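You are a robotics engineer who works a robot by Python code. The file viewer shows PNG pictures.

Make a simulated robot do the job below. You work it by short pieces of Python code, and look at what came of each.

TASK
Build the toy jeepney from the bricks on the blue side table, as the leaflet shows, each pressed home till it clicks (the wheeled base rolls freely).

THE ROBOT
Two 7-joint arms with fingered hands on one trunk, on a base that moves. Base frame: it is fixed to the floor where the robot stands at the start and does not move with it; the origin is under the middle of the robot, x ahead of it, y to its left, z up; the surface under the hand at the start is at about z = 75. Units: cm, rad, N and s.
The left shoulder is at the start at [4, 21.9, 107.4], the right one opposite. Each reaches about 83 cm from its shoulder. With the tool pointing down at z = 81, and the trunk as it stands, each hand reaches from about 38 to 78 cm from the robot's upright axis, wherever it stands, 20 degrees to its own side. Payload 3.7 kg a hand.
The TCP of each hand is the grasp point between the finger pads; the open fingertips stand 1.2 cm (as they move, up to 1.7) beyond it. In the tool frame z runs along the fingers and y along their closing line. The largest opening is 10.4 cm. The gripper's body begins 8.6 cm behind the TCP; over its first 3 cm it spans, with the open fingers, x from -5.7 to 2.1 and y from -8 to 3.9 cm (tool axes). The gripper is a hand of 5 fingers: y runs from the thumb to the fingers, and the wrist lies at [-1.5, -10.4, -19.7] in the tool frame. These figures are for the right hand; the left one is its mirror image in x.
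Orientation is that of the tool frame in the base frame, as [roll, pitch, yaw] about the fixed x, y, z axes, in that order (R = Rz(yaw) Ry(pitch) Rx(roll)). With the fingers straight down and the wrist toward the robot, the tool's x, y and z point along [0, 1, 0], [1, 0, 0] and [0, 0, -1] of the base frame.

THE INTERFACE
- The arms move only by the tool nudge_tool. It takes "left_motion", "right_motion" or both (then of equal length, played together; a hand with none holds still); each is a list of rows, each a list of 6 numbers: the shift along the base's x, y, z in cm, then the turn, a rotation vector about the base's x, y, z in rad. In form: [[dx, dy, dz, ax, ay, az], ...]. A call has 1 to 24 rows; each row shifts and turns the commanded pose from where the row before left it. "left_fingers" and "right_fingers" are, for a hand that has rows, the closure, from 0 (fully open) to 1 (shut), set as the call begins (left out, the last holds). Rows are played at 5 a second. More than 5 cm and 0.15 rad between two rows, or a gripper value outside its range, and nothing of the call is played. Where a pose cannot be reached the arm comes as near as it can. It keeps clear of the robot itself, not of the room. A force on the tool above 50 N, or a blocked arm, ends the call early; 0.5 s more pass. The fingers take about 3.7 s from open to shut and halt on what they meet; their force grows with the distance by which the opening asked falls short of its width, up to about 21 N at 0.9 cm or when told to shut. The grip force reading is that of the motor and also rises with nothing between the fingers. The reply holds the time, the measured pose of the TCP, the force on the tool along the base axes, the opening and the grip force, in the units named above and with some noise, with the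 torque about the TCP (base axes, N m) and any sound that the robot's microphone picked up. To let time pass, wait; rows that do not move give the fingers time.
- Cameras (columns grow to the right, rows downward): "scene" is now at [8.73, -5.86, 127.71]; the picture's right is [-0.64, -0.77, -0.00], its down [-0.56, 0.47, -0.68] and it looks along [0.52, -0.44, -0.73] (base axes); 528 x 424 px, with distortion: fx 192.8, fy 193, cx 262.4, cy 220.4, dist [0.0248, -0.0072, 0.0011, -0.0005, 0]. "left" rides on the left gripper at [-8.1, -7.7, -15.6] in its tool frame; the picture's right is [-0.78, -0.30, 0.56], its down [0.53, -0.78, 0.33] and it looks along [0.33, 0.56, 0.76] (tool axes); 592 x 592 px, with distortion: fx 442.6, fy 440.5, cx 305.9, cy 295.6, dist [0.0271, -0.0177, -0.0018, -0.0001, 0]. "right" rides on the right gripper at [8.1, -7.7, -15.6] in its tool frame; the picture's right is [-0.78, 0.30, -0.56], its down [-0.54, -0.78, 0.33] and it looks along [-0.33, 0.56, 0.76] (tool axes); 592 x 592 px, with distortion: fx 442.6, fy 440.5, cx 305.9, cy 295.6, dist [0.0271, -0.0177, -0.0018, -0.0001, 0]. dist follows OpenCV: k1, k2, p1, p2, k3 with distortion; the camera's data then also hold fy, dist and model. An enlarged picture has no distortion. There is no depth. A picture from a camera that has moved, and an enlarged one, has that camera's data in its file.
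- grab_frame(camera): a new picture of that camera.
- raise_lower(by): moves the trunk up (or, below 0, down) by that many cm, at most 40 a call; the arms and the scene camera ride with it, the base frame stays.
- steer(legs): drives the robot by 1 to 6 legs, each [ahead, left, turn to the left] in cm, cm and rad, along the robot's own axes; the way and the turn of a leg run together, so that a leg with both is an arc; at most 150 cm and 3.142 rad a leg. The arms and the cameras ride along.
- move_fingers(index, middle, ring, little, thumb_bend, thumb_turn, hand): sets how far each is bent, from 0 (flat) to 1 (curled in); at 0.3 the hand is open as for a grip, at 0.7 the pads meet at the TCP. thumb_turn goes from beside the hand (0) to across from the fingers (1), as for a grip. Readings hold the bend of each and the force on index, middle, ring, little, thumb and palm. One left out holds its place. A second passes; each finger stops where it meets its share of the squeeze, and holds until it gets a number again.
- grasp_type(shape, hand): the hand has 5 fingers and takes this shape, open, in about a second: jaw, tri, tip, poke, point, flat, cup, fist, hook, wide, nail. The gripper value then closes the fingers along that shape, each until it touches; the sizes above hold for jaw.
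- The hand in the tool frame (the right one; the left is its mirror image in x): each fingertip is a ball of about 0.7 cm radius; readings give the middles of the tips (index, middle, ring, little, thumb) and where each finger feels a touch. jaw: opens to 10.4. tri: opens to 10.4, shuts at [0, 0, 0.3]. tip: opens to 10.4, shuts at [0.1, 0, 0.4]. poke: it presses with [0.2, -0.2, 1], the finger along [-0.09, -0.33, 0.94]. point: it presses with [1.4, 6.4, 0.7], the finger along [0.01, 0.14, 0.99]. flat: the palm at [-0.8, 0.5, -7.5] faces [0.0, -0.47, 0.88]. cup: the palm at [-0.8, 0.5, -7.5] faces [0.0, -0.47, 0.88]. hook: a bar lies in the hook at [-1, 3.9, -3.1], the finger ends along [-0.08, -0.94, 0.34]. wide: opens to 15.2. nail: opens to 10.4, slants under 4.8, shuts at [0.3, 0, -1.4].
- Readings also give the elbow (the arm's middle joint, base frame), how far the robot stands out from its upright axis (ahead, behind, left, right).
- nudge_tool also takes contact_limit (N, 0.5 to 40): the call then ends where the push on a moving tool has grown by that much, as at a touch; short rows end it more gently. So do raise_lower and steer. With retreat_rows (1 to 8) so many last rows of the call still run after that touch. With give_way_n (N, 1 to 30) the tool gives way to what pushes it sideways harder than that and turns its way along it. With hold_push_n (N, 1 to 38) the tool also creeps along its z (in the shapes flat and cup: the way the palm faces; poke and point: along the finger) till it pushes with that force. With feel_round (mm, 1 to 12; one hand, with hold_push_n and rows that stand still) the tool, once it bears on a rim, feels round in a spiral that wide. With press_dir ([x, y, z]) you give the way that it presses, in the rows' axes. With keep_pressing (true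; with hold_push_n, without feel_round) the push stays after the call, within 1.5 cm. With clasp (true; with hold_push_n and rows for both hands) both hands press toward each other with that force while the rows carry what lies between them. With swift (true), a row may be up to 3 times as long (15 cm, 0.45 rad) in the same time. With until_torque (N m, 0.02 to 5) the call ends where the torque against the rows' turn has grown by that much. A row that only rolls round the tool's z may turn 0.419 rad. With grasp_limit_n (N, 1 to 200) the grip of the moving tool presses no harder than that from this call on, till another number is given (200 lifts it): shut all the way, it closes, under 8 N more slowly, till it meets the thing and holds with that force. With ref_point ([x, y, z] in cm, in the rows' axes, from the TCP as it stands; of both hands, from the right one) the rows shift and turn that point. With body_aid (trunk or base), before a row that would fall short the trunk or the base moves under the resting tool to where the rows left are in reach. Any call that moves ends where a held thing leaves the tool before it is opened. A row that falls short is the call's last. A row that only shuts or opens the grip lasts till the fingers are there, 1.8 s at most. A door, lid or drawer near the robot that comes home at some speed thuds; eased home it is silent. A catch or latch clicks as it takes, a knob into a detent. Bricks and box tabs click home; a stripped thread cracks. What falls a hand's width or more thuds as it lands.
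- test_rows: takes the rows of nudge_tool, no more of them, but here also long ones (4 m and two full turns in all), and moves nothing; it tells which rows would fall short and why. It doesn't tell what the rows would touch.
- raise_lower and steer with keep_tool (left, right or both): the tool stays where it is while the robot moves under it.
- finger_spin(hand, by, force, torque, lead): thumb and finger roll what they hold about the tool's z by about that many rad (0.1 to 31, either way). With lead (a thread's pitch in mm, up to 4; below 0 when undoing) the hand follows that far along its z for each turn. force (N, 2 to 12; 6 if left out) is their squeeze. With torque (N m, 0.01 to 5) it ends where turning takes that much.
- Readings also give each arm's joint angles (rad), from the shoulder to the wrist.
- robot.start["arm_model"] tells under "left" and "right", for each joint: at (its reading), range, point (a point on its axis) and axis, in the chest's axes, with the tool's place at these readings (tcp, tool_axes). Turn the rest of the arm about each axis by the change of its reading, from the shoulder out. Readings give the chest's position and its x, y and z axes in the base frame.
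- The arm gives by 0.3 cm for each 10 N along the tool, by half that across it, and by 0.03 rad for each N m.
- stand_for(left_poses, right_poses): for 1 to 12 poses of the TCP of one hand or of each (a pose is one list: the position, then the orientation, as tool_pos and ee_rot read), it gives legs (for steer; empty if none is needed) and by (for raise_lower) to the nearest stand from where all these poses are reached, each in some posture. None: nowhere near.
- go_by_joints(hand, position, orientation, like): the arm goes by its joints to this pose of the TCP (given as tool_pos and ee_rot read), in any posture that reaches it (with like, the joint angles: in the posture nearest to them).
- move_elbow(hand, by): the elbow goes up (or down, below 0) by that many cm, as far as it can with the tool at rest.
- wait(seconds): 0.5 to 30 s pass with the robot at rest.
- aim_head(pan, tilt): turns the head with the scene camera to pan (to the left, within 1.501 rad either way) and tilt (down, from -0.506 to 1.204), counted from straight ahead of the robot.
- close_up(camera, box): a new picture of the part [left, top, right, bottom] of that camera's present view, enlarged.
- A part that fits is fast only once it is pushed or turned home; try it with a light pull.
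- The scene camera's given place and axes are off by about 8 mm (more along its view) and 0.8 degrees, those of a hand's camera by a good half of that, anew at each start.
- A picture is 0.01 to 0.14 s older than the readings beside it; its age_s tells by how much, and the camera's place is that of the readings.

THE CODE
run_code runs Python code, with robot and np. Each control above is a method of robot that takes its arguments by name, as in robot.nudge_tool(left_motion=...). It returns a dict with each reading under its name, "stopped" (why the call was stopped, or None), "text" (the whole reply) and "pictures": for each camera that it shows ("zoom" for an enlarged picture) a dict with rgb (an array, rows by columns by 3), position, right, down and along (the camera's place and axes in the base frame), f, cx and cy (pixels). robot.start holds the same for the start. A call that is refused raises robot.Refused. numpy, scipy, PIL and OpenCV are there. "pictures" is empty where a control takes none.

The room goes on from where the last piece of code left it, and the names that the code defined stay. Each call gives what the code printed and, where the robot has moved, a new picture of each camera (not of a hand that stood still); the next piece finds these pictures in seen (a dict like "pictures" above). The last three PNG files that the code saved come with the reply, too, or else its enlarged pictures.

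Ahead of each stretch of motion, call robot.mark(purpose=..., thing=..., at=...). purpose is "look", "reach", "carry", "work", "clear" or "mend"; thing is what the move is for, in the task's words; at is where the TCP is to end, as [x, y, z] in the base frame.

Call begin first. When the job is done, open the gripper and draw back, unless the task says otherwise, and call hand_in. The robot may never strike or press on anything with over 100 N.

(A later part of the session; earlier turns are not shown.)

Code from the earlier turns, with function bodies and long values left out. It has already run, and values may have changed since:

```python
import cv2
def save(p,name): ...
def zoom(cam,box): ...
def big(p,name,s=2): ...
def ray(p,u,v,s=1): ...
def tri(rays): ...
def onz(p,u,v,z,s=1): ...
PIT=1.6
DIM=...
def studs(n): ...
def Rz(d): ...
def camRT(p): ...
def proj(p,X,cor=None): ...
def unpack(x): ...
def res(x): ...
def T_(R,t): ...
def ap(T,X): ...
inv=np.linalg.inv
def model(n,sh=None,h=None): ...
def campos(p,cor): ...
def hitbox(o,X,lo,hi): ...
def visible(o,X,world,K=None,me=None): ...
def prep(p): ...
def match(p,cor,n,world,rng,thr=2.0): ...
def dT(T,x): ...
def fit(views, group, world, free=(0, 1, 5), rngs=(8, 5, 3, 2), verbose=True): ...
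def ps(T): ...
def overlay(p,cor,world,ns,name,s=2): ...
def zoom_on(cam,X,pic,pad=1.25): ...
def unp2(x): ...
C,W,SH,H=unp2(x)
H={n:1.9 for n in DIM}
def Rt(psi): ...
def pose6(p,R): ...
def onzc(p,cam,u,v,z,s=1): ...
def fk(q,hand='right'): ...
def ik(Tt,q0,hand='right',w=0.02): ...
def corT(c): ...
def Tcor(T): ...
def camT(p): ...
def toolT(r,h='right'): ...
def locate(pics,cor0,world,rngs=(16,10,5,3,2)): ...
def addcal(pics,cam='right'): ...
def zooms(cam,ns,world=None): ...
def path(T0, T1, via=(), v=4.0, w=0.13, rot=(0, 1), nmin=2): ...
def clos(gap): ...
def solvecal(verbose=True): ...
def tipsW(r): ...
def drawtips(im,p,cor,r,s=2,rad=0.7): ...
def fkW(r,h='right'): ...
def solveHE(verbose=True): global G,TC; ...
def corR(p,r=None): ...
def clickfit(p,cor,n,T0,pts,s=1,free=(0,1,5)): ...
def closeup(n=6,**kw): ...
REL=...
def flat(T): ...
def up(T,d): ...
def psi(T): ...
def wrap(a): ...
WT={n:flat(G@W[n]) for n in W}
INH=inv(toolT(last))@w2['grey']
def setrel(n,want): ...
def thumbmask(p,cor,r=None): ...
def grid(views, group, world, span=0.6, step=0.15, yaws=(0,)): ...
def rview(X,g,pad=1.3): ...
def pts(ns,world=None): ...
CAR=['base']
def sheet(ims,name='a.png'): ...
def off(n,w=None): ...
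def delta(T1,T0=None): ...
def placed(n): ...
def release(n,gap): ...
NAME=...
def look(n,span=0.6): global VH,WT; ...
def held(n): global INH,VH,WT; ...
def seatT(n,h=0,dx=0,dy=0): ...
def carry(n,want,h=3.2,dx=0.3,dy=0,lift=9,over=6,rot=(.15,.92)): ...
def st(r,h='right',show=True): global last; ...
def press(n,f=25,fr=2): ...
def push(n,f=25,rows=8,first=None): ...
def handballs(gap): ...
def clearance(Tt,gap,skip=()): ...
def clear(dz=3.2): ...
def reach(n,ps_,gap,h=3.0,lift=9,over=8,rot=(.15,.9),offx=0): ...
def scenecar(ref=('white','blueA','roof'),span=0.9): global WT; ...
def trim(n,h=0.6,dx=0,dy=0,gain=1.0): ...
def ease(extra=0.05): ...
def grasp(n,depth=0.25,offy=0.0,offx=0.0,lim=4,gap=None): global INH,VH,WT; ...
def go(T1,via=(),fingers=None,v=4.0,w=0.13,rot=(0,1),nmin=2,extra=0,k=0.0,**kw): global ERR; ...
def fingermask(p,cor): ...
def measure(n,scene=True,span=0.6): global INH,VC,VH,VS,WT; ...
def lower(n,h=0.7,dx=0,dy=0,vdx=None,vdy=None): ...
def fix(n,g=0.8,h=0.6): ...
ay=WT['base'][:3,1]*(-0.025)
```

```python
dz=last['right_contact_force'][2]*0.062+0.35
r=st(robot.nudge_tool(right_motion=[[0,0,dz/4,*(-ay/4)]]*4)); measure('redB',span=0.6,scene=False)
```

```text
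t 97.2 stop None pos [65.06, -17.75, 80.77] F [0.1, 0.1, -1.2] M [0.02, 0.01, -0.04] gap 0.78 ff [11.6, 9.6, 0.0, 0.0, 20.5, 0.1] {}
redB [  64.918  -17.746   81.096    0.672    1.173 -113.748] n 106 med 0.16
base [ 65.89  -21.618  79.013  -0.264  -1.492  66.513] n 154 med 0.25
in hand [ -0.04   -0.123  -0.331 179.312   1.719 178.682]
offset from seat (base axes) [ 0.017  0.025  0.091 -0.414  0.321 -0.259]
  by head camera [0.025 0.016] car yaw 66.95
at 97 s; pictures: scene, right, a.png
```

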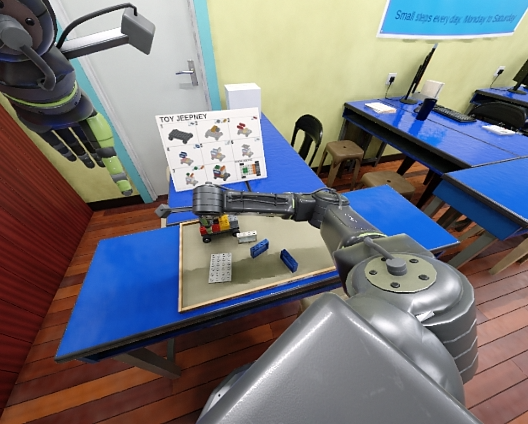

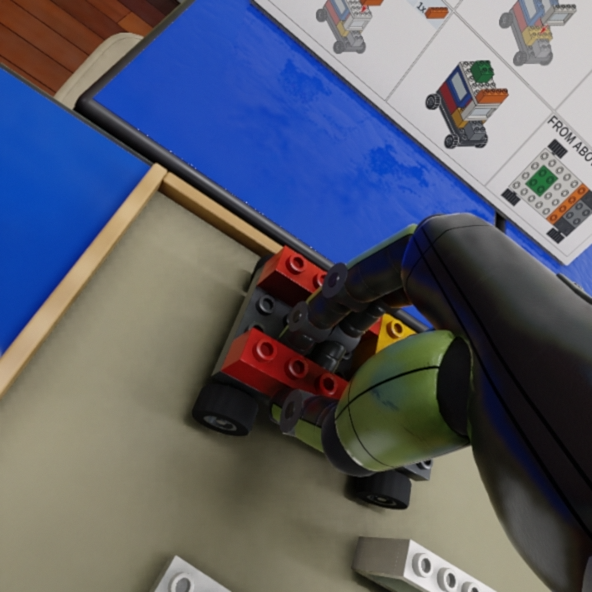

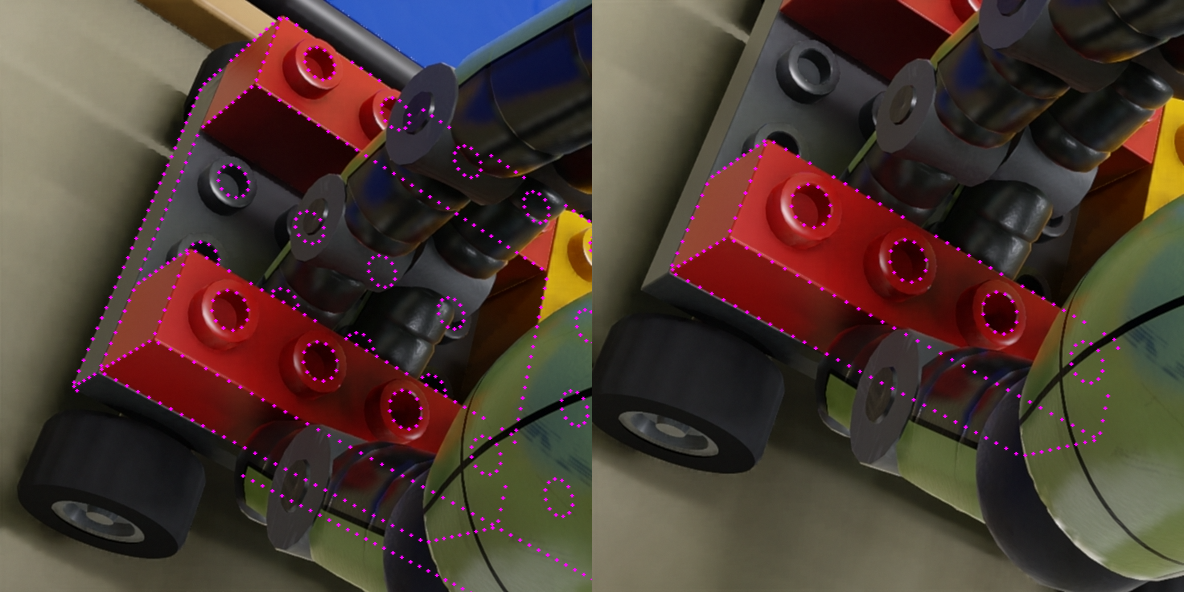

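```python
def release(n,gap,dz=0):
    robot.mark(purpose='clear',thing=NAME[n],at=up(toolT(last),3)[:3,3].tolist())
    r=st(robot.nudge_tool(right_motion=([[0,0,-dz,0,0,0]] if dz else [])+[[0.]*6]*(5 if dz else 1),right_fingers=clos(gap))); placed(n); return r
release('redB',2.6,dz=0.22)
reach('blueA',ps(WT['blueA'])[5]-90,3.0,lift=6,over=5,rot=(.25,.9))
print(clearance(T_(Rt(-2),WT['blueA'][:3,3]),3.0,['blueA']))
```

```text
t 98.9 stop None pos [64.97, -17.78, 80.55] F [-0.51, 0.28, 0.33] M [-0.03, -0.03, -0.01] gap 2.38 ff [0.0, 1.3, 0.0, 0.0, 0.0, 0.0] {}
t 101.2 stop None pos [49.82, -26.3, 82.61] F [0.0, 0.0, 0.6] M [-0.02, 0.03, 0.02] gap 2.82 ff [0.0, 0.1, 0.1, 0.0, 0.1, 0.0] {}
   rows 9 err [ 0.159 -0.009  0.082] [ 0.001 -0.005 -0.   ] q [0.744, 1.468, -0.937, 2.47, 0.787, -1.197, 1.147]
blueA [ 49.593 -26.347  79.437   0.      0.     87.768] n 166 med 0.32
{'white': 0.61}
at 101 s; pictures: scene, right, a.png
```

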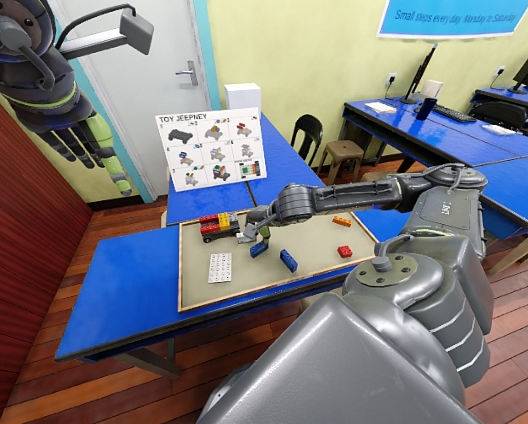

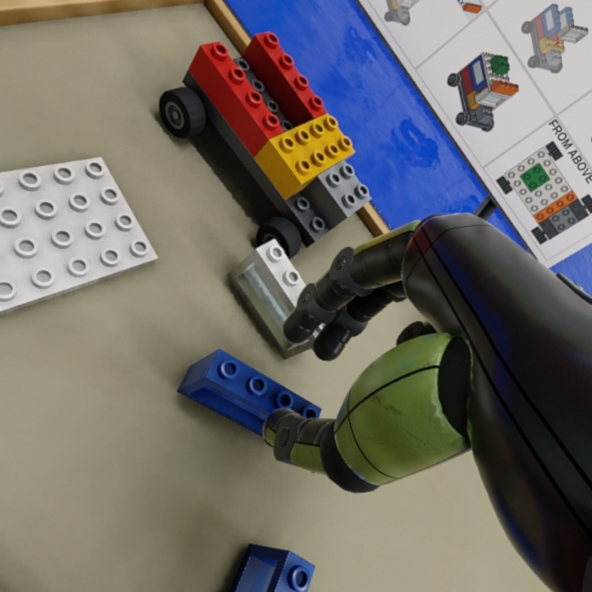

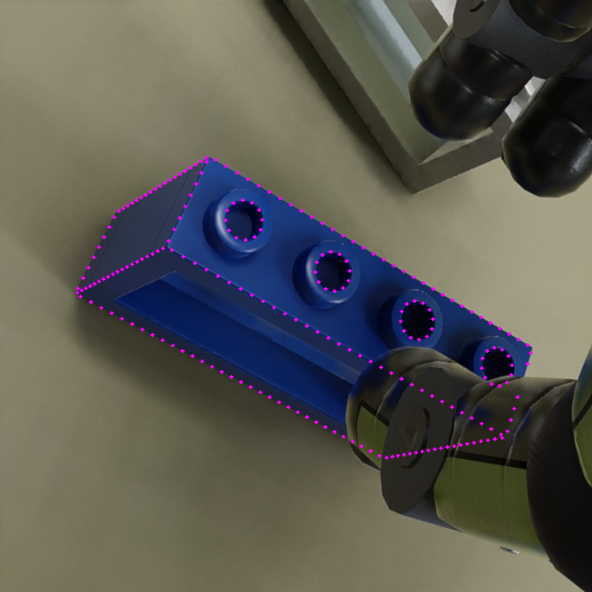

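```python
def gpose(n,depth,offx,offy):
    a=ps(WT[n])[5]; cur=psi(toolT(last)); a=cur+((a-cur+45)%90-45); R=Rt(a)
    return T_(R,WT[n][:3,3]+R@[offx,offy,depth])
def grasp(n,depth=0.25,offy=0.0,offx=0.0,lim=3,gap=None,v=0.6):
    Tg=gpose(n,depth,offx,offy)
    r=go(Tg,via=[Tg[:3,3]+[0,0,2.4]]*2,v=v,rot=(0,.5),contact_limit=lim,fingers=None if gap is None else clos(gap),k=0.5)
    if r['stopped'] is not None or np.linalg.norm(r['right_contact_force'])>3: return
    look(n,0.45); d=delta(gpose(n,depth,offx,offy)); print('   rest',d)
    if np.linalg.norm(d[:3])>0.6: return
    d[3:]=0
    if np.linalg.norm(d[:3])>0.15:
        r=st(robot.nudge_tool(right_motion=[(0.8*d).tolist()]+[[0.]*6]*6,right_fingers=1.0)); print('   tips',r['right_fingertips'],r.get('right_touch'))
    else: closeup()
    held(n)
grasp('blueA',0.03)
```

```text
t 103.2 stop None pos [49.49, -26.28, 79.4] F [-0.3, -0.3, 0.7] M [0.0, -0.01, 0.01] gap 2.82 ff [0.1, 0.0, 0.1, 0.1, 0.0, 0.1] {}
   rows 8 err [-0.103  0.067 -0.007] [-0.002  0.003  0.004] q [0.668, 1.449, -0.991, 2.442, 0.667, -1.147, 1.185]
blueA [ 49.516 -26.217  79.473   0.      0.     87.844] n 151 med 0.36
   rest [ 0.026  0.063  0.043  0.002 -0.003 -0.003]
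t 104.7 stop None pos [49.49, -26.3, 79.38] F [-0.01, -0.23, -0.12] M [0.01, -0.03, 0.01] gap 0.64 ff [11.4, 8.8, 0.0, 0.0, 20.3, 0.0] {}
   tips [[0.77, 0.98, 0.5], [-0.97, 1.2, 0.44], [-2.54, -0.7, -5.92], [-3.6, -0.7, -6.56], [-0.08, -1.39, 0.25]] [[0.77, 0.59, 0.35], [-0.96, 0.68, 0.4], None, None, [-0.12, -0.85, 0.29]]
blueA [ 49.362 -26.319  79.514  -0.322   0.246  92.872] n 140 med 0.31
in hand [ -0.024  -0.128  -0.134 179.406  -0.155  -5.094]
at 105 s; pictures: scene, right, a.png
```

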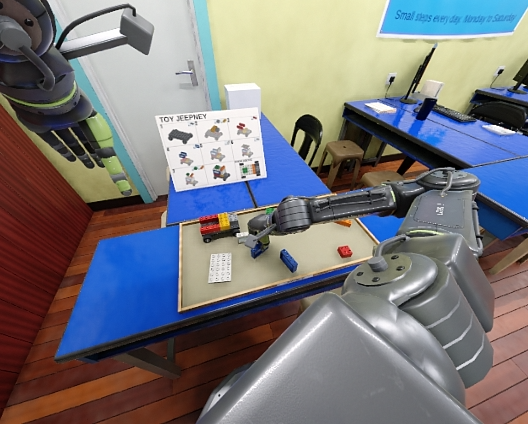

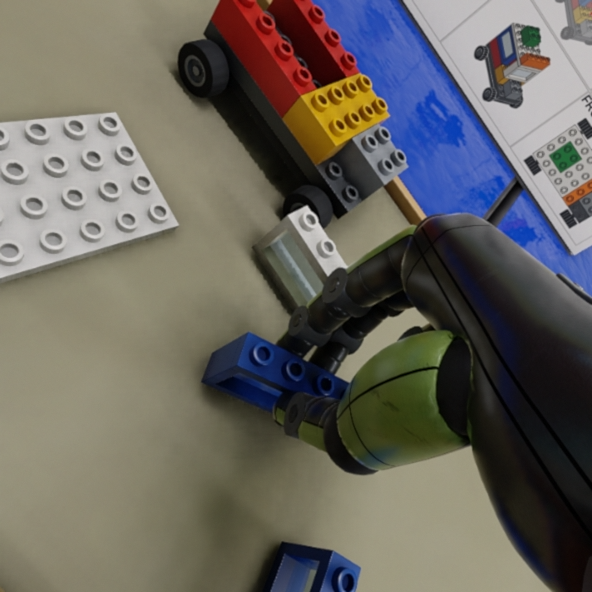

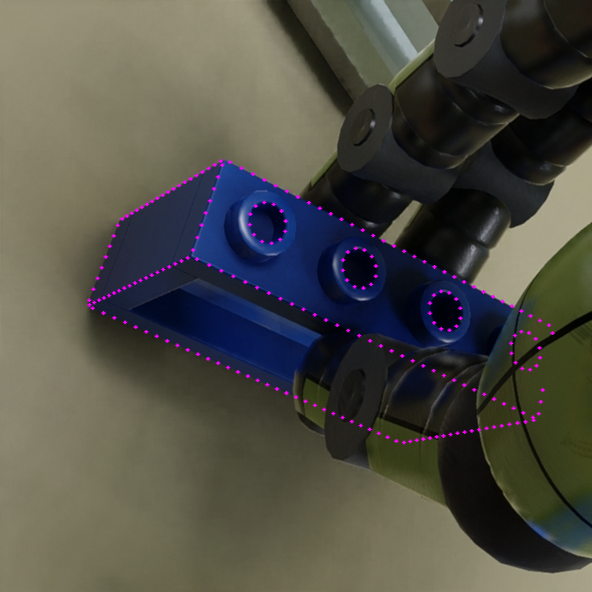

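```python
def sweep(rows,n):
    T=toolT(last); P=model(n)[0]; out=[]
    for rw in rows:
        T=dT(T,np.array(rw)); X=ap(T@INH,P); best=(99,'')
        for k,Tk in WT.items():
            if k==n: continue
            a,b=np.array(DIM[k])*PIT/2; Xl=ap(inv(Tk),X); d=np.linalg.norm(Xl-np.clip(Xl,[-a,-b,-H[k]],[a,b,.42]),axis=1).min(); best=min(best,(round(float(d),1),k))
        out.append(best)
    return out
def carry(n,want,h=3.2,dx=0.3,dy=0,lift=9,over=6,rot=(.15,.92),dry=False,mind=1.2):
    Tp=setrel(n,want); Th=seatT(n,h,dx,dy); via=[toolT(last)[:3,3]+[0,0,lift]]*2+[Th[:3,3]+[0,0,over]]
    rows=path(toolT(last),Th,via,rot=rot); t=robot.test_rows(right_motion=rows)['text']; sw=sweep(rows,n)
    if dry or not t.startswith('every') or min(sw[2:-1])[0]<mind: print(t,sw); return
    robot.mark(purpose='carry',thing=NAME[n],at=Tp[:3,3].tolist())
    go(Th,via,rot=rot); measure(n)
def seecar():
    global WT
    g=robot.grab_frame(camera='right')['pictures']['right']; V=[rview(pts(CAR),g,1.15)]; fingermask(*V[0])
    WT=grid(V,CAR,WT,0.6,yaws=(-1.5,0,1.5)); WT=fit(V,CAR,WT,free=(0,1,2,5),rngs=(8,5,3,2)); return V
V=seecar()
for k in CAR[1:]:
    w=fit(V,[k],WT,free=(2,),rngs=(3,2),verbose=False); print(k,'height off',off(k,w)[2].round(3))
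carry('blueA',-23,h=2.2,dx=0,lift=11,over=4,rot=(.25,.9))
```

```text
base [ 65.656 -21.778  78.962   0.      0.     64.818] n 536 med 0.4
grey height off -0.003
yellow height off 0.002
redA height off -0.001
redB height off 0.001
t 107.2 stop None pos [69.18, -20.17, 86.77] F [1.4, -0.1, 0.3] M [0.02, 0.01, 0.01] gap 0.54 ff [11.2, 8.3, 0.1, 0.0, 20.3, 0.0] {}
   rows 10 err [-0.131 -0.224 -0.017] [-0.002  0.001 -0.001] q [1.159, 0.668, -1.009, 1.745, 0.642, -1.777, 1.285]
blueA [ 68.814 -19.789  88.101  -4.149   2.163  65.304] n 71 med 0.27
base [ 65.789 -21.914  78.817  -0.048  -0.438  65.162] n 856 med 0.35
in hand [  0.144  -0.523  -1.326 175.246  -2.222  -5.636]
offset from seat (base axes) [ 0.07   0.539  3.498 -4.102  2.594  0.237]
  by head camera [0.107 0.561] car yaw 65.74
at 107 s; pictures: scene, right, a.png
```

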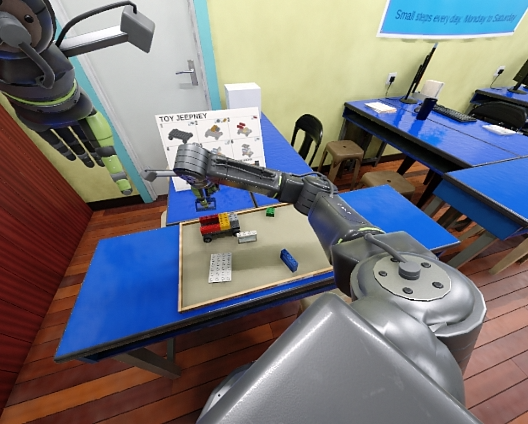

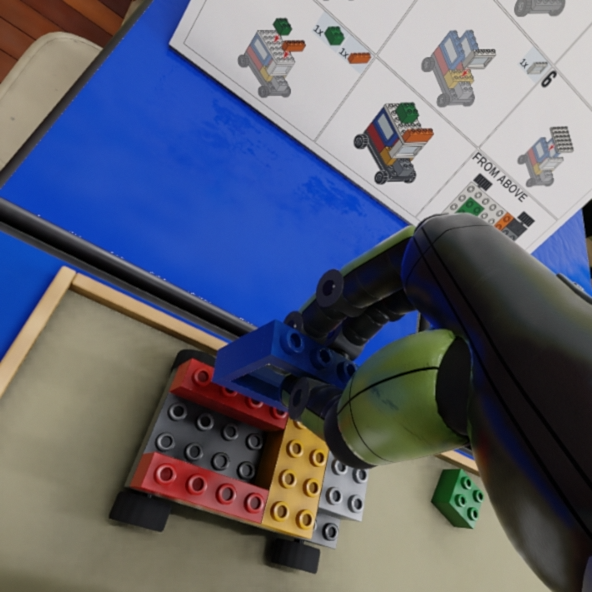

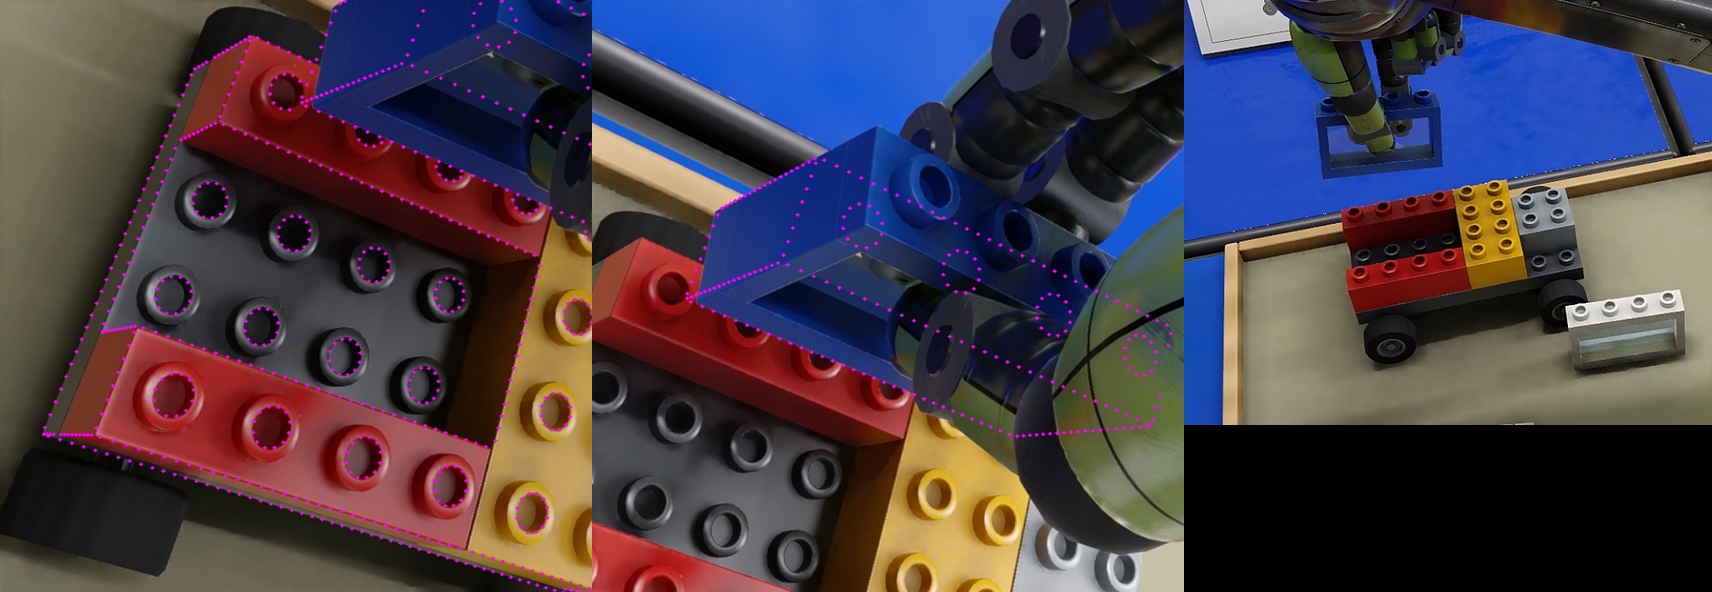

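```python
print(last['right_fingertips'],last['right_touch'])
n='blueA';a,b=3.175,.775
WT[n]=clickfit(*VH[0],n,WT[n],[((a,b,0),(276,218)),((a,-b,0),(285,125)),((a,b,-3.82),(107,305)),((a,-b,-3.82),(124,215)),((2.4,0,.415),(342,183)),((.8,0,.415),(425,228))],free=range(6))
INH=inv(toolT(last))@WT[n]; print(ps(INH))
measure(n)
```

```text
[[1.14, 0.4, 0.3], [-1.0, 0.81, 0.22], [-2.5, -0.56, -6.49], [-3.7, -0.5, -7.1], [-0.04, -0.64, 0.14]] [[1.04, 0.36, -0.51], [-1.09, 0.4, -0.05], None, None, [0.09, -0.3, -0.29]]
[  -0.359    0.43    -1.22  -169.906    9.298   -8.77 ]
blueA [ 69.311 -20.515  88.267   8.679  -9.429  69.369] n 120 med 0.33
base [ 65.788 -21.914  78.821  -0.048  -0.429  65.163] n 851 med 0.36
in hand [  -0.231    0.271   -1.5   -171.927    9.326   -9.823]
offset from seat (base axes) [-0.379 -0.217  3.663  9.067 -8.663  4.865]
  by head camera [-0.332 -0.347] car yaw 65.74
at 107 s; pictures: a.png
```

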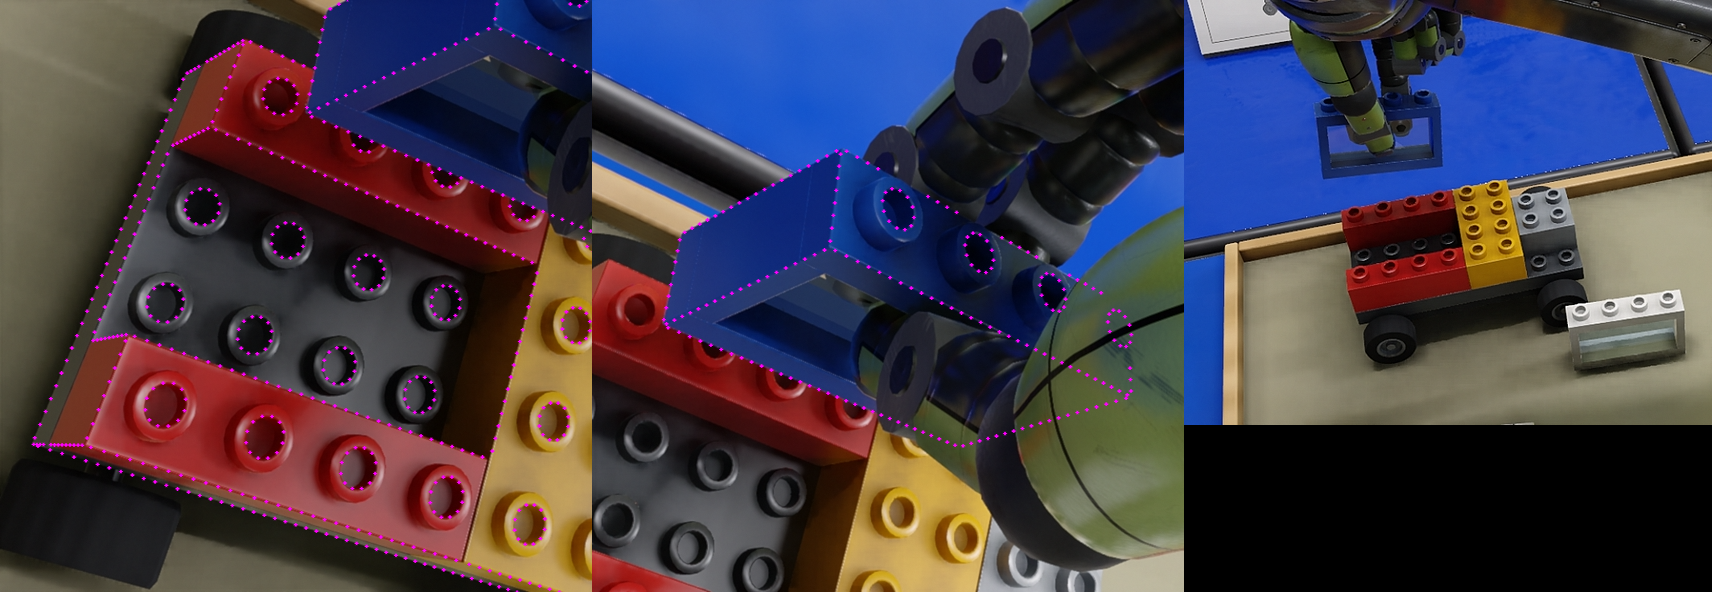

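```python
print(robot.test_rows(right_motion=path(toolT(last),seatT(n,0.8)))['text'])
lower(n,0.85); print(last['right_fingertips'],last['right_touch'])
```

```text
every row is in reach
right fingertips at the last pose, as now bent (base frame): [[70.4, -19.2, 83.4], [69.5, -21.1, 83.9], [67.1, -20.3, 90.4], [66.4, -21.1, 91.1], [68.9, -19.5, 83.6]]
t 108.9 stop None pos [69.39, -19.94, 83.92] F [-0.1, 0.4, -0.6] M [-0.01, -0.01, 0.01] gap 0.45 ff [12.3, 6.5, 0.0, 0.1, 19.6, 0.0] {}
   rows 6 err [0.095 0.076 0.004] [0.001 0.001 0.003] q [1.154, 0.595, -1.176, 1.735, 0.408, -1.855, 1.395]
blueA [ 69.057 -19.197  86.342  -3.504   3.217  62.91 ] n 64 med 0.74
base [ 65.713 -21.704  78.819   0.029  -0.334  65.234] n 813 med 0.39
in hand [   0.098   -0.291   -2.537 -175.187    5.354   -7.947]
offset from seat (base axes) [ 0.521  0.418  1.743 -3.472  3.62  -2.215]
  by head camera [0.471 0.445] car yaw 65.78
[[0.65, 0.5, 0.32], [-1.06, 0.55, 0.19], [-2.49, -0.43, -6.54], [-3.7, -0.5, -7.1], [-0.04, -0.64, 0.14]] [[0.72, 0.52, -0.43], [-0.99, 0.21, 0.03], None, None, [0.02, -0.39, -0.35]]
at 109 s; pictures: scene, right, a.png
```

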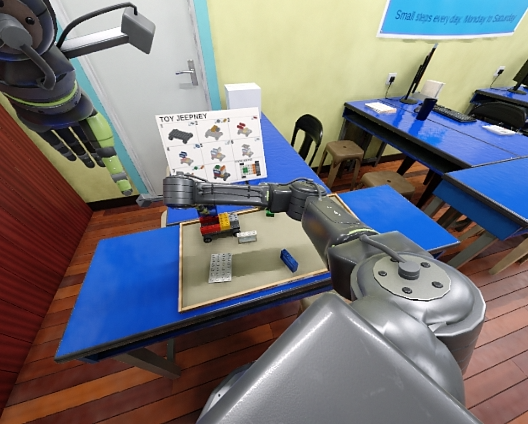

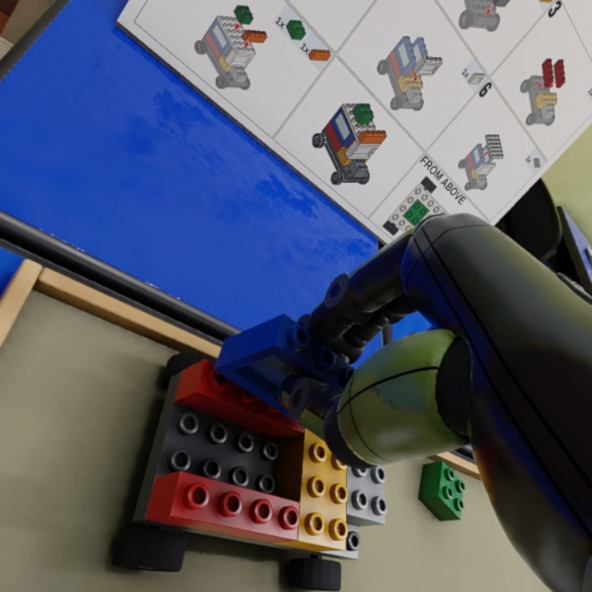

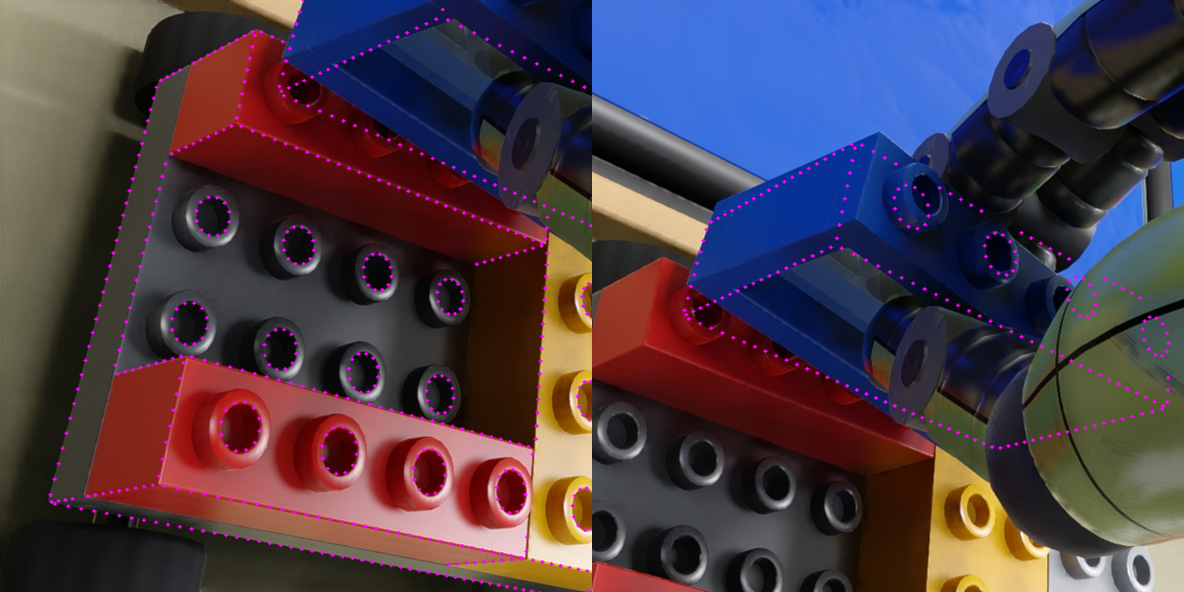

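```python
WT[n]=clickfit(*VH[0],n,WT[n],[((a,b,0),(264,218)),((a,-b,0),(287,131)),((a,b,-3.82),(98,284)),((a,-b,-3.82),(125,202)),((2.4,0,.415),(334,189)),((.8,0,.415),(407,250))],free=range(6))
INH=inv(toolT(last))@WT[n]; print(ps(INH))
measure(n); I1=INH.copy()
r=st(robot.wait(seconds=1.0)); print(last['right_fingertips'],last['right_touch'])
measure(n)
```

```text
[  -0.416    0.296   -1.433 -172.525   10.489   -1.845]
blueA [ 69.213 -20.008  85.523  -1.844  -2.908  56.947] n 121 med 0.32
base [ 65.715 -21.7    78.823  -0.016  -0.381  65.243] n 828 med 0.41
in hand [  -0.36     0.156   -1.566 -172.558   10.495   -1.052]
offset from seat (base axes) [-0.154 -0.07   0.919 -2.063 -2.388 -8.334]
  by head camera [-0.152 -0.094] car yaw 65.77
t 109.9 stop None pos [69.34, -20.0, 83.85] F [0.05, -0.18, -0.1] M [0.0, 0.01, 0.03] gap 0.53 ff [10.2, 6.7, 0.0, 0.0, 17.3, 0.1] {}
[[0.7, 0.5, 0.27], [-0.94, 0.72, 0.22], [-2.49, -0.43, -6.54], [-3.7, -0.5, -7.1], [-0.18, -0.7, 0.07]] [[0.75, 0.44, -0.31], [-0.98, 0.23, 0.01], None, None, [0.03, -0.41, -0.36]]
blueA [ 69.211 -20.168  85.393  -0.983  -2.597  60.461] n 122 med 0.37
base [ 65.709 -21.851  78.752   0.1    -0.248  65.398] n 812 med 0.43
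in hand [  -0.407    0.24    -1.484 -172.217   10.756   -4.4  ]
offset from seat (base axes) [-0.184 -0.072  0.872 -1.204 -2.31  -4.954]
  by head camera [-0.122 -0.149] car yaw 65.74
at 110 s; pictures: scene, a.png
```

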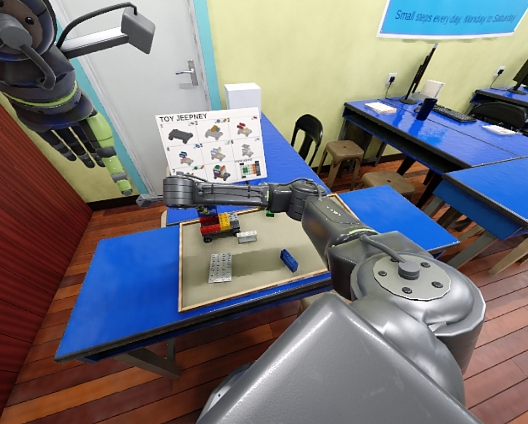

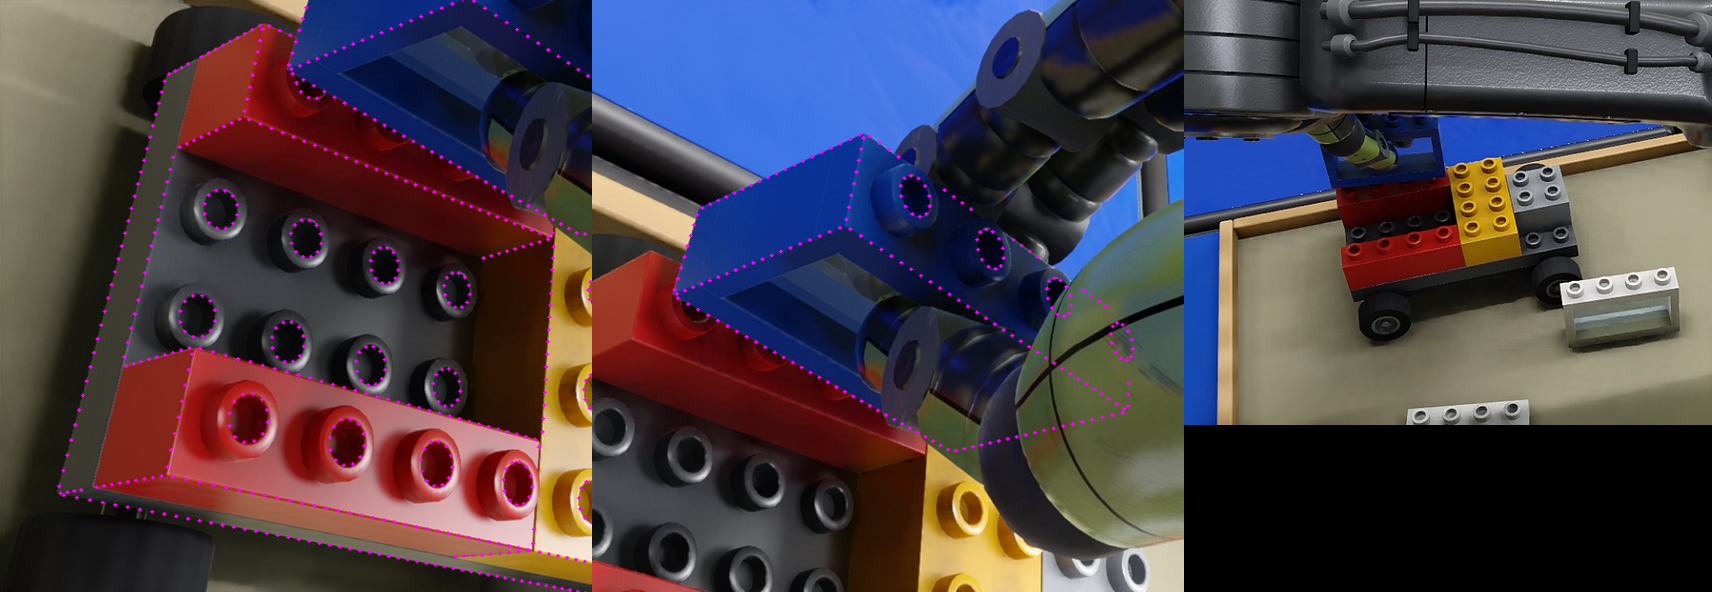

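```python
def trim(n,h=0.6,dx=0,dy=0,gain=1.0,scene=False):
    d=delta(seatT(n,h,dx,dy)); d[:2]*=gain
    st(robot.nudge_tool(right_motion=[(d/3).tolist()]*3,contact_limit=4)); print('   cmd',d); measure(n,span=0.3,scene=scene)
trim(n,0.72,scene=True); print(last['right_fingertips'],last['right_bend'])
```

```text
t 110.9 stop None pos [69.56, -19.73, 83.71] F [0.3, 0.0, -0.4] M [-0.04, -0.01, -0.02] gap 0.49 ff [10.1, 6.9, 0.0, 0.0, 17.5, 0.0] {}
   cmd [-0.057  0.167 -0.159 -0.028  0.035  0.087]
blueA [ 69.484 -19.859  85.262  -0.165  -0.847  65.416] n 123 med 0.4
base [ 65.856 -21.847  78.902   0.085  -0.301  65.266] n 839 med 0.36
in hand [  -0.409    0.231   -1.487 -172.297   11.308   -4.587]
offset from seat (base axes) [ 0.157 -0.054  0.586 -0.249 -0.546  0.15 ]
  by head camera [ 0.19  -0.095] car yaw 65.66
[[0.7, 0.5, 0.27], [-0.94, 0.72, 0.22], [-2.49, -0.43, -6.54], [-3.7, -0.5, -7.1], [-0.18, -0.7, 0.07]] [0.71, 0.71, 1.0, 1.0, 0.68, 1.0]
at 111 s; pictures: scene, right, a.png
```

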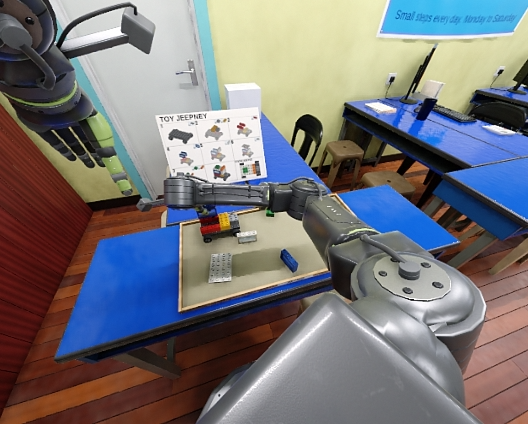

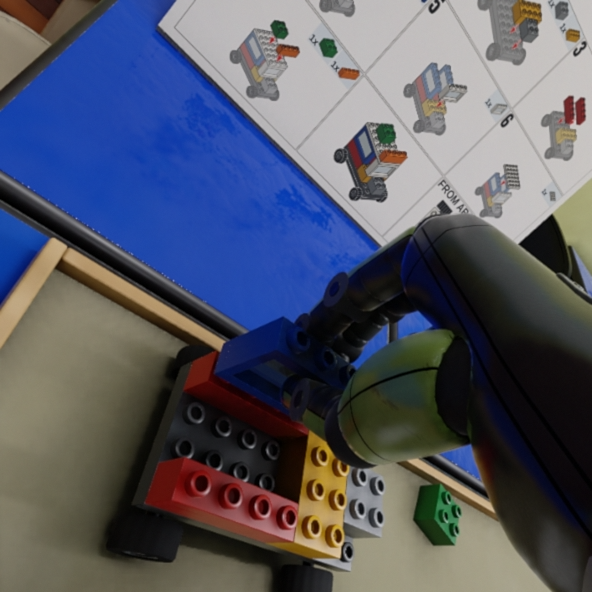

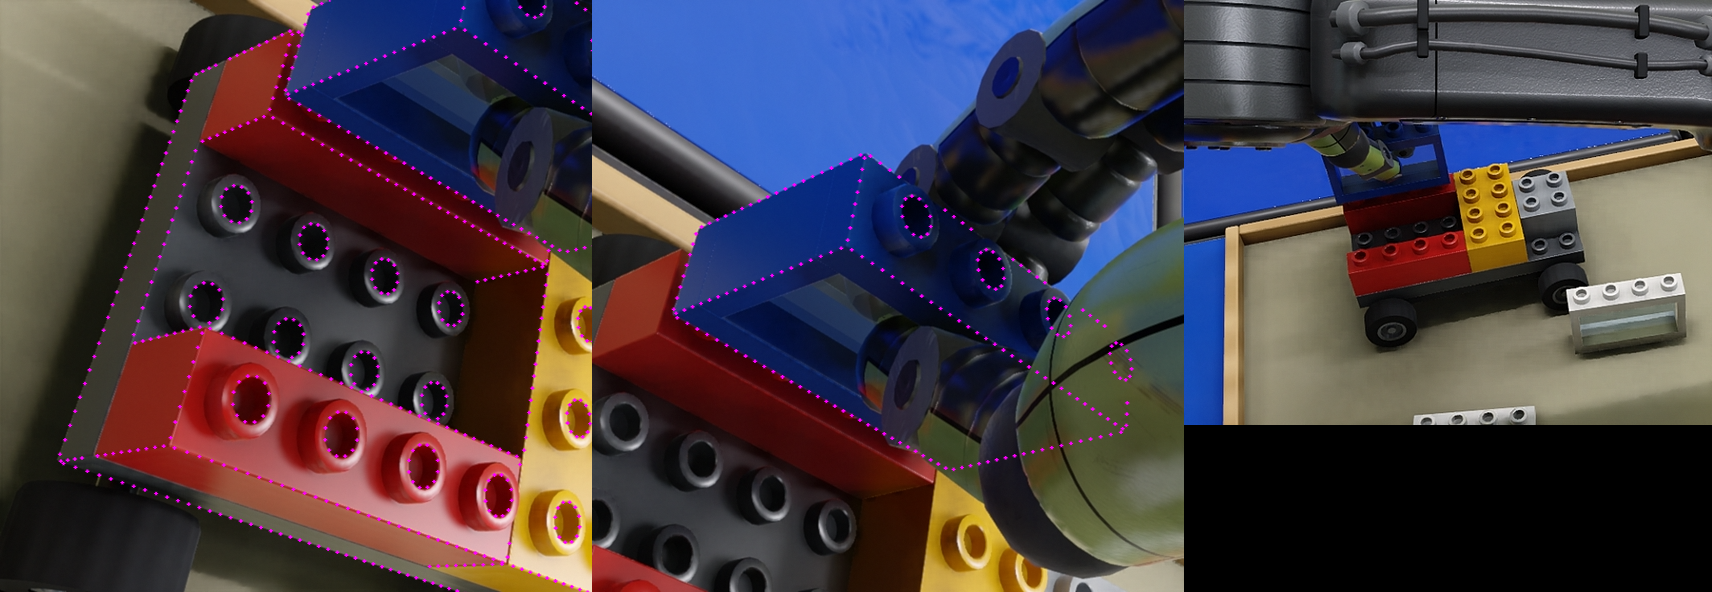

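```python
def boff(n):
    A=inv(WT['base'])@WT[n]; return ap(A,[0,0,-H[n]])-ap(REL[n],[0,0,-H[n]])
def shift(n,h=0.55,g=0.85):
    o=boff(n); d=-(WT['base'][:3,:3]@[o[0]-0.01,o[1]-0.01,0])*g; d[2]=min(0,h-o[2])
    st(robot.nudge_tool(right_motion=[[*map(float,d),0,0,float(-np.radians(off(n)[5])*g)]],contact_limit=4)); measure(n,span=0.3,scene=False); print('bottom off',boff(n))
def fix(n,g=0.7,h=0.6):
    o=boff(n); d=-(WT['base'][:3,:3]@[o[0]-0.01,o[1]-0.01,0])*g
    return np.r_[d[:2],min(0,h-o[2]),0,0,-np.radians(off(n)[5])*g]
def aligned(n,t=0.11): return np.abs(boff(n)[:2]).max()<t and abs(off(n)[5])<1.2 and np.abs(off(n)[3:5]).max()<2
shift(n)
if aligned(n): push(n,15,rows=8,first=fix(n))
```

```text
t 111.6 stop None pos [69.36, -19.83, 83.65] F [0.2, -0.3, -0.5] M [-0.01, 0.04, -0.01] gap 0.43 ff [8.7, 8.4, 0.0, 0.0, 17.8, 0.1] {}
blueA [ 69.302 -19.85   85.203   0.141  -0.11   67.776] n 121 med 0.38
base [ 65.776 -21.766  78.862   0.089  -0.336  65.397] n 835 med 0.35
in hand [  -0.304    0.194   -1.512 -172.414   10.764   -6.97 ]
offset from seat (base axes) [0.047 0.001 0.566 0.062 0.231 2.379]
  by head camera [ 0.063 -0.023] car yaw 65.66
bottom off [0.032 0.005 0.566]
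at 112 s; pictures: scene, a.png
```

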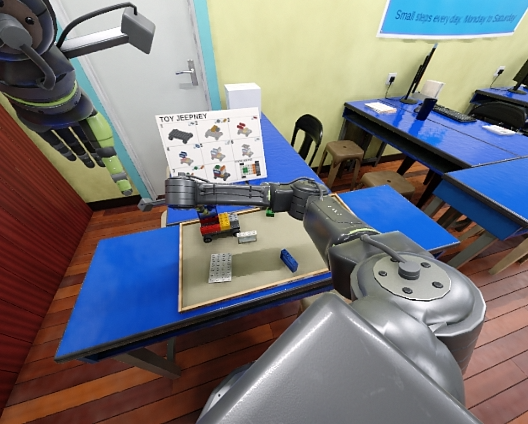

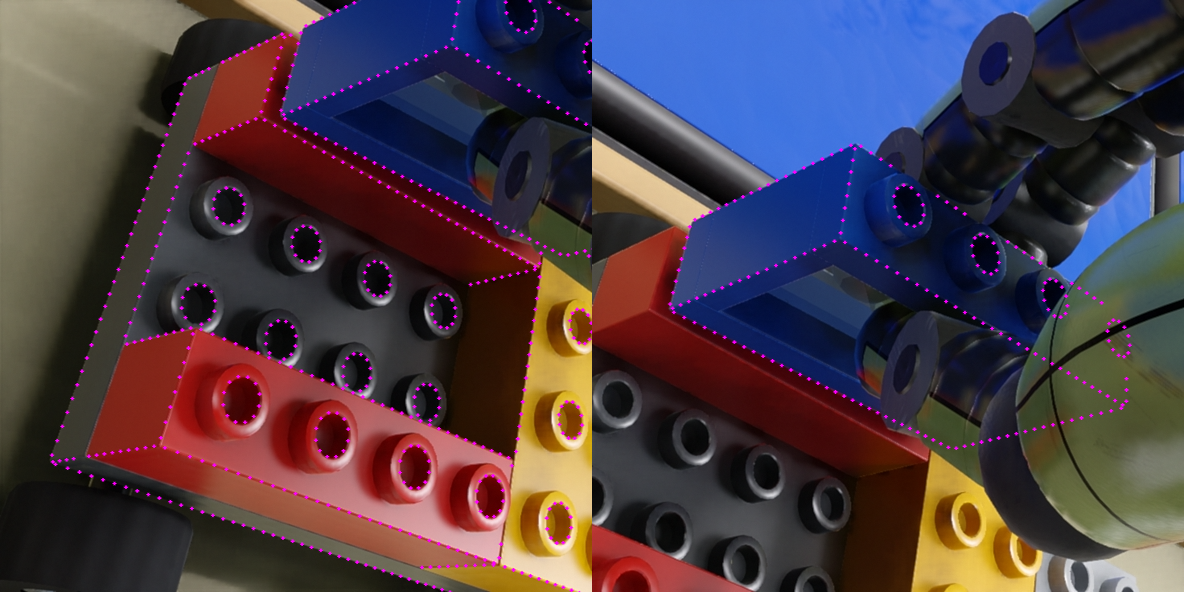

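```python
push(n,15,rows=9,first=fix(n,g=0.9)); print(boff(n))
```

```text
t 113.8 stop None pos [69.46, -19.82, 82.87] F [-1.21, 0.94, 12.31] M [0.06, 0.05, 0.0] gap 0.51 ff [10.1, 9.1, 0.1, 0.0, 20.8, 0.0] {'heard': 'click'}
blueA [ 69.405 -19.838  84.526   0.561  -0.318  65.283] n 99 med 0.4
base [ 65.87  -21.672  78.795   0.     -0.417  65.334] n 758 med 0.41
in hand [  -0.309    0.223   -1.613 -171.619   10.638   -7.075]
offset from seat (base axes) [-0.016 -0.046 -0.052  0.56   0.099 -0.051]
  by head camera [ 0.034 -0.108] car yaw 65.79
[-0.023 -0.009 -0.052]
at 114 s; pictures: scene, right, a.png
```

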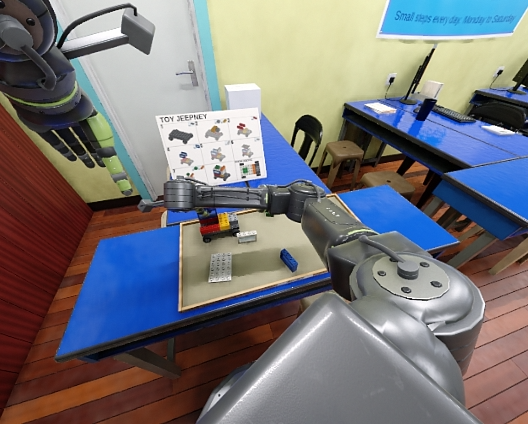

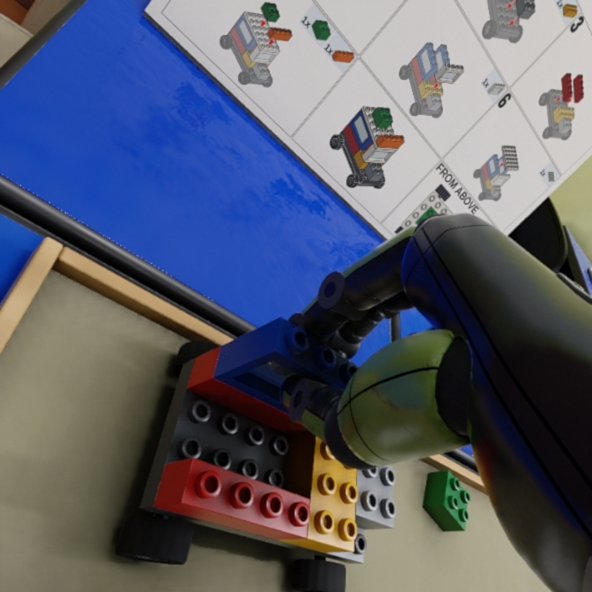

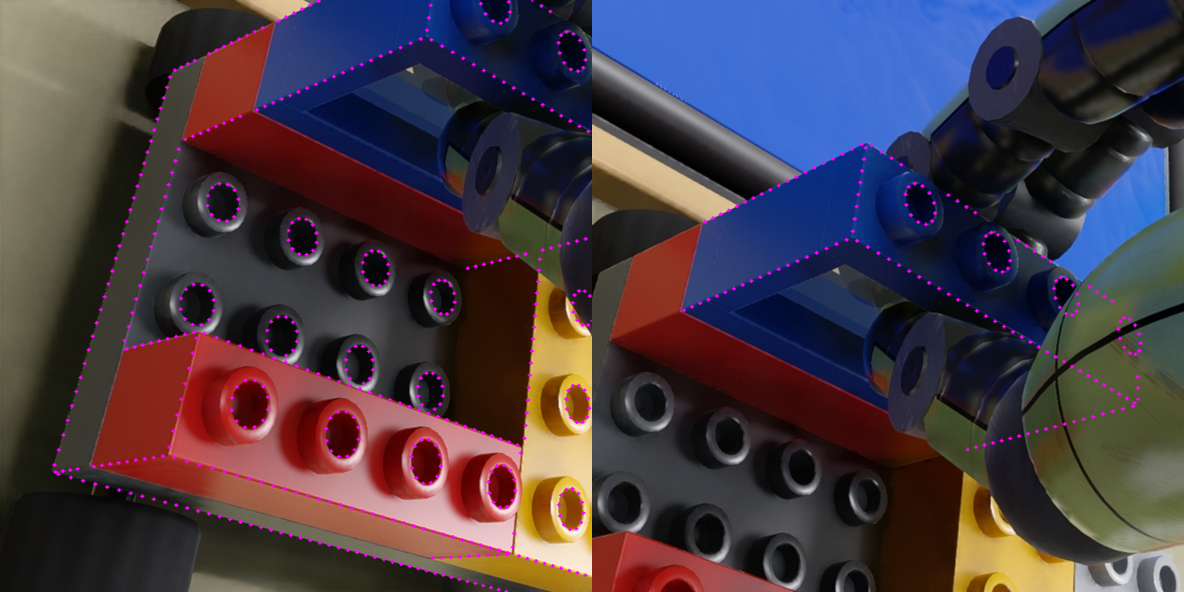

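```python
ease(0.0); measure(n,span=0.45,scene=False)
release('blueA',4.0)
Th=T_(Rt(ps(WT['blueB'])[5]),WT['blueB'][:3,3]+[0,0,3.0])
Tc=T_(np.array(last['chest axes']).T,last['chest position'])
print(ik(inv(Tc)@Th,np.array([0.8,1.9,-1.3,2.4,0.8,-0.6,0.9])))
via=[toolT(last)[:3,3]+[0,0,8]]*2+[Th[:3,3]+[0,0,6]]
print(robot.test_rows(right_motion=path(toolT(last),Th,via,rot=(.2,.9))+[[0,0,-3.5,0,0,0]])['text'])
```

```text
t 114.4 stop None pos [69.32, -19.84, 83.04] F [-0.4, 0.6, 0.9] M [0.04, -0.02, -0.03] gap 0.51 ff [8.7, 9.1, 0.1, 0.1, 19.1, 0.0] {}
blueA [ 69.283 -19.808  84.625  -0.027  -0.257  61.72 ] n 122 med 0.34
base [ 65.77  -21.441  78.878  -0.763  -0.754  64.659] n 391 med 0.95
in hand [  -0.257    0.19    -1.553 -171.992   10.429   -3.397]
offset from seat (base axes) [-0.145 -0.152 -0.086  0.711  0.517 -2.935]
  by head camera [-0.192 -0.194] car yaw 62.24
t 117.0 stop None pos [69.31, -19.86, 82.83] F [-0.1, -0.11, 0.68] M [0.04, 0.02, -0.01] gap 4.14 ff [0.1, 0.0, 0.0, 0.0, 0.0, 0.1] {}
(array([ 1.78 ,  1.918, -1.971,  2.513,  1.024, -1.049,  0.83 ]), np.float64(3.675065489212388), np.float64(4.440892098500626e-16))
right hand would fall short: row 8, 9, 10, 11 (row 8: joint 4 at its end (1 is at the shoulder); short by 1.6 cm and 0.035 rad; the last pose is in reach with the trunk moved by 10.0 cm; with body_aid the robot looks for a place from which the rows are in reach)
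right fingertips at the last pose, as now bent (base frame): [[43.3, -29.6, 78.7], [43.0, -31.3, 78.7], [39.4, -32.5, 84.6], [39.3, -33.7, 85.4], [37.7, -29.8, 78.8]]
at 117 s; pictures: scene, right, a.png
```

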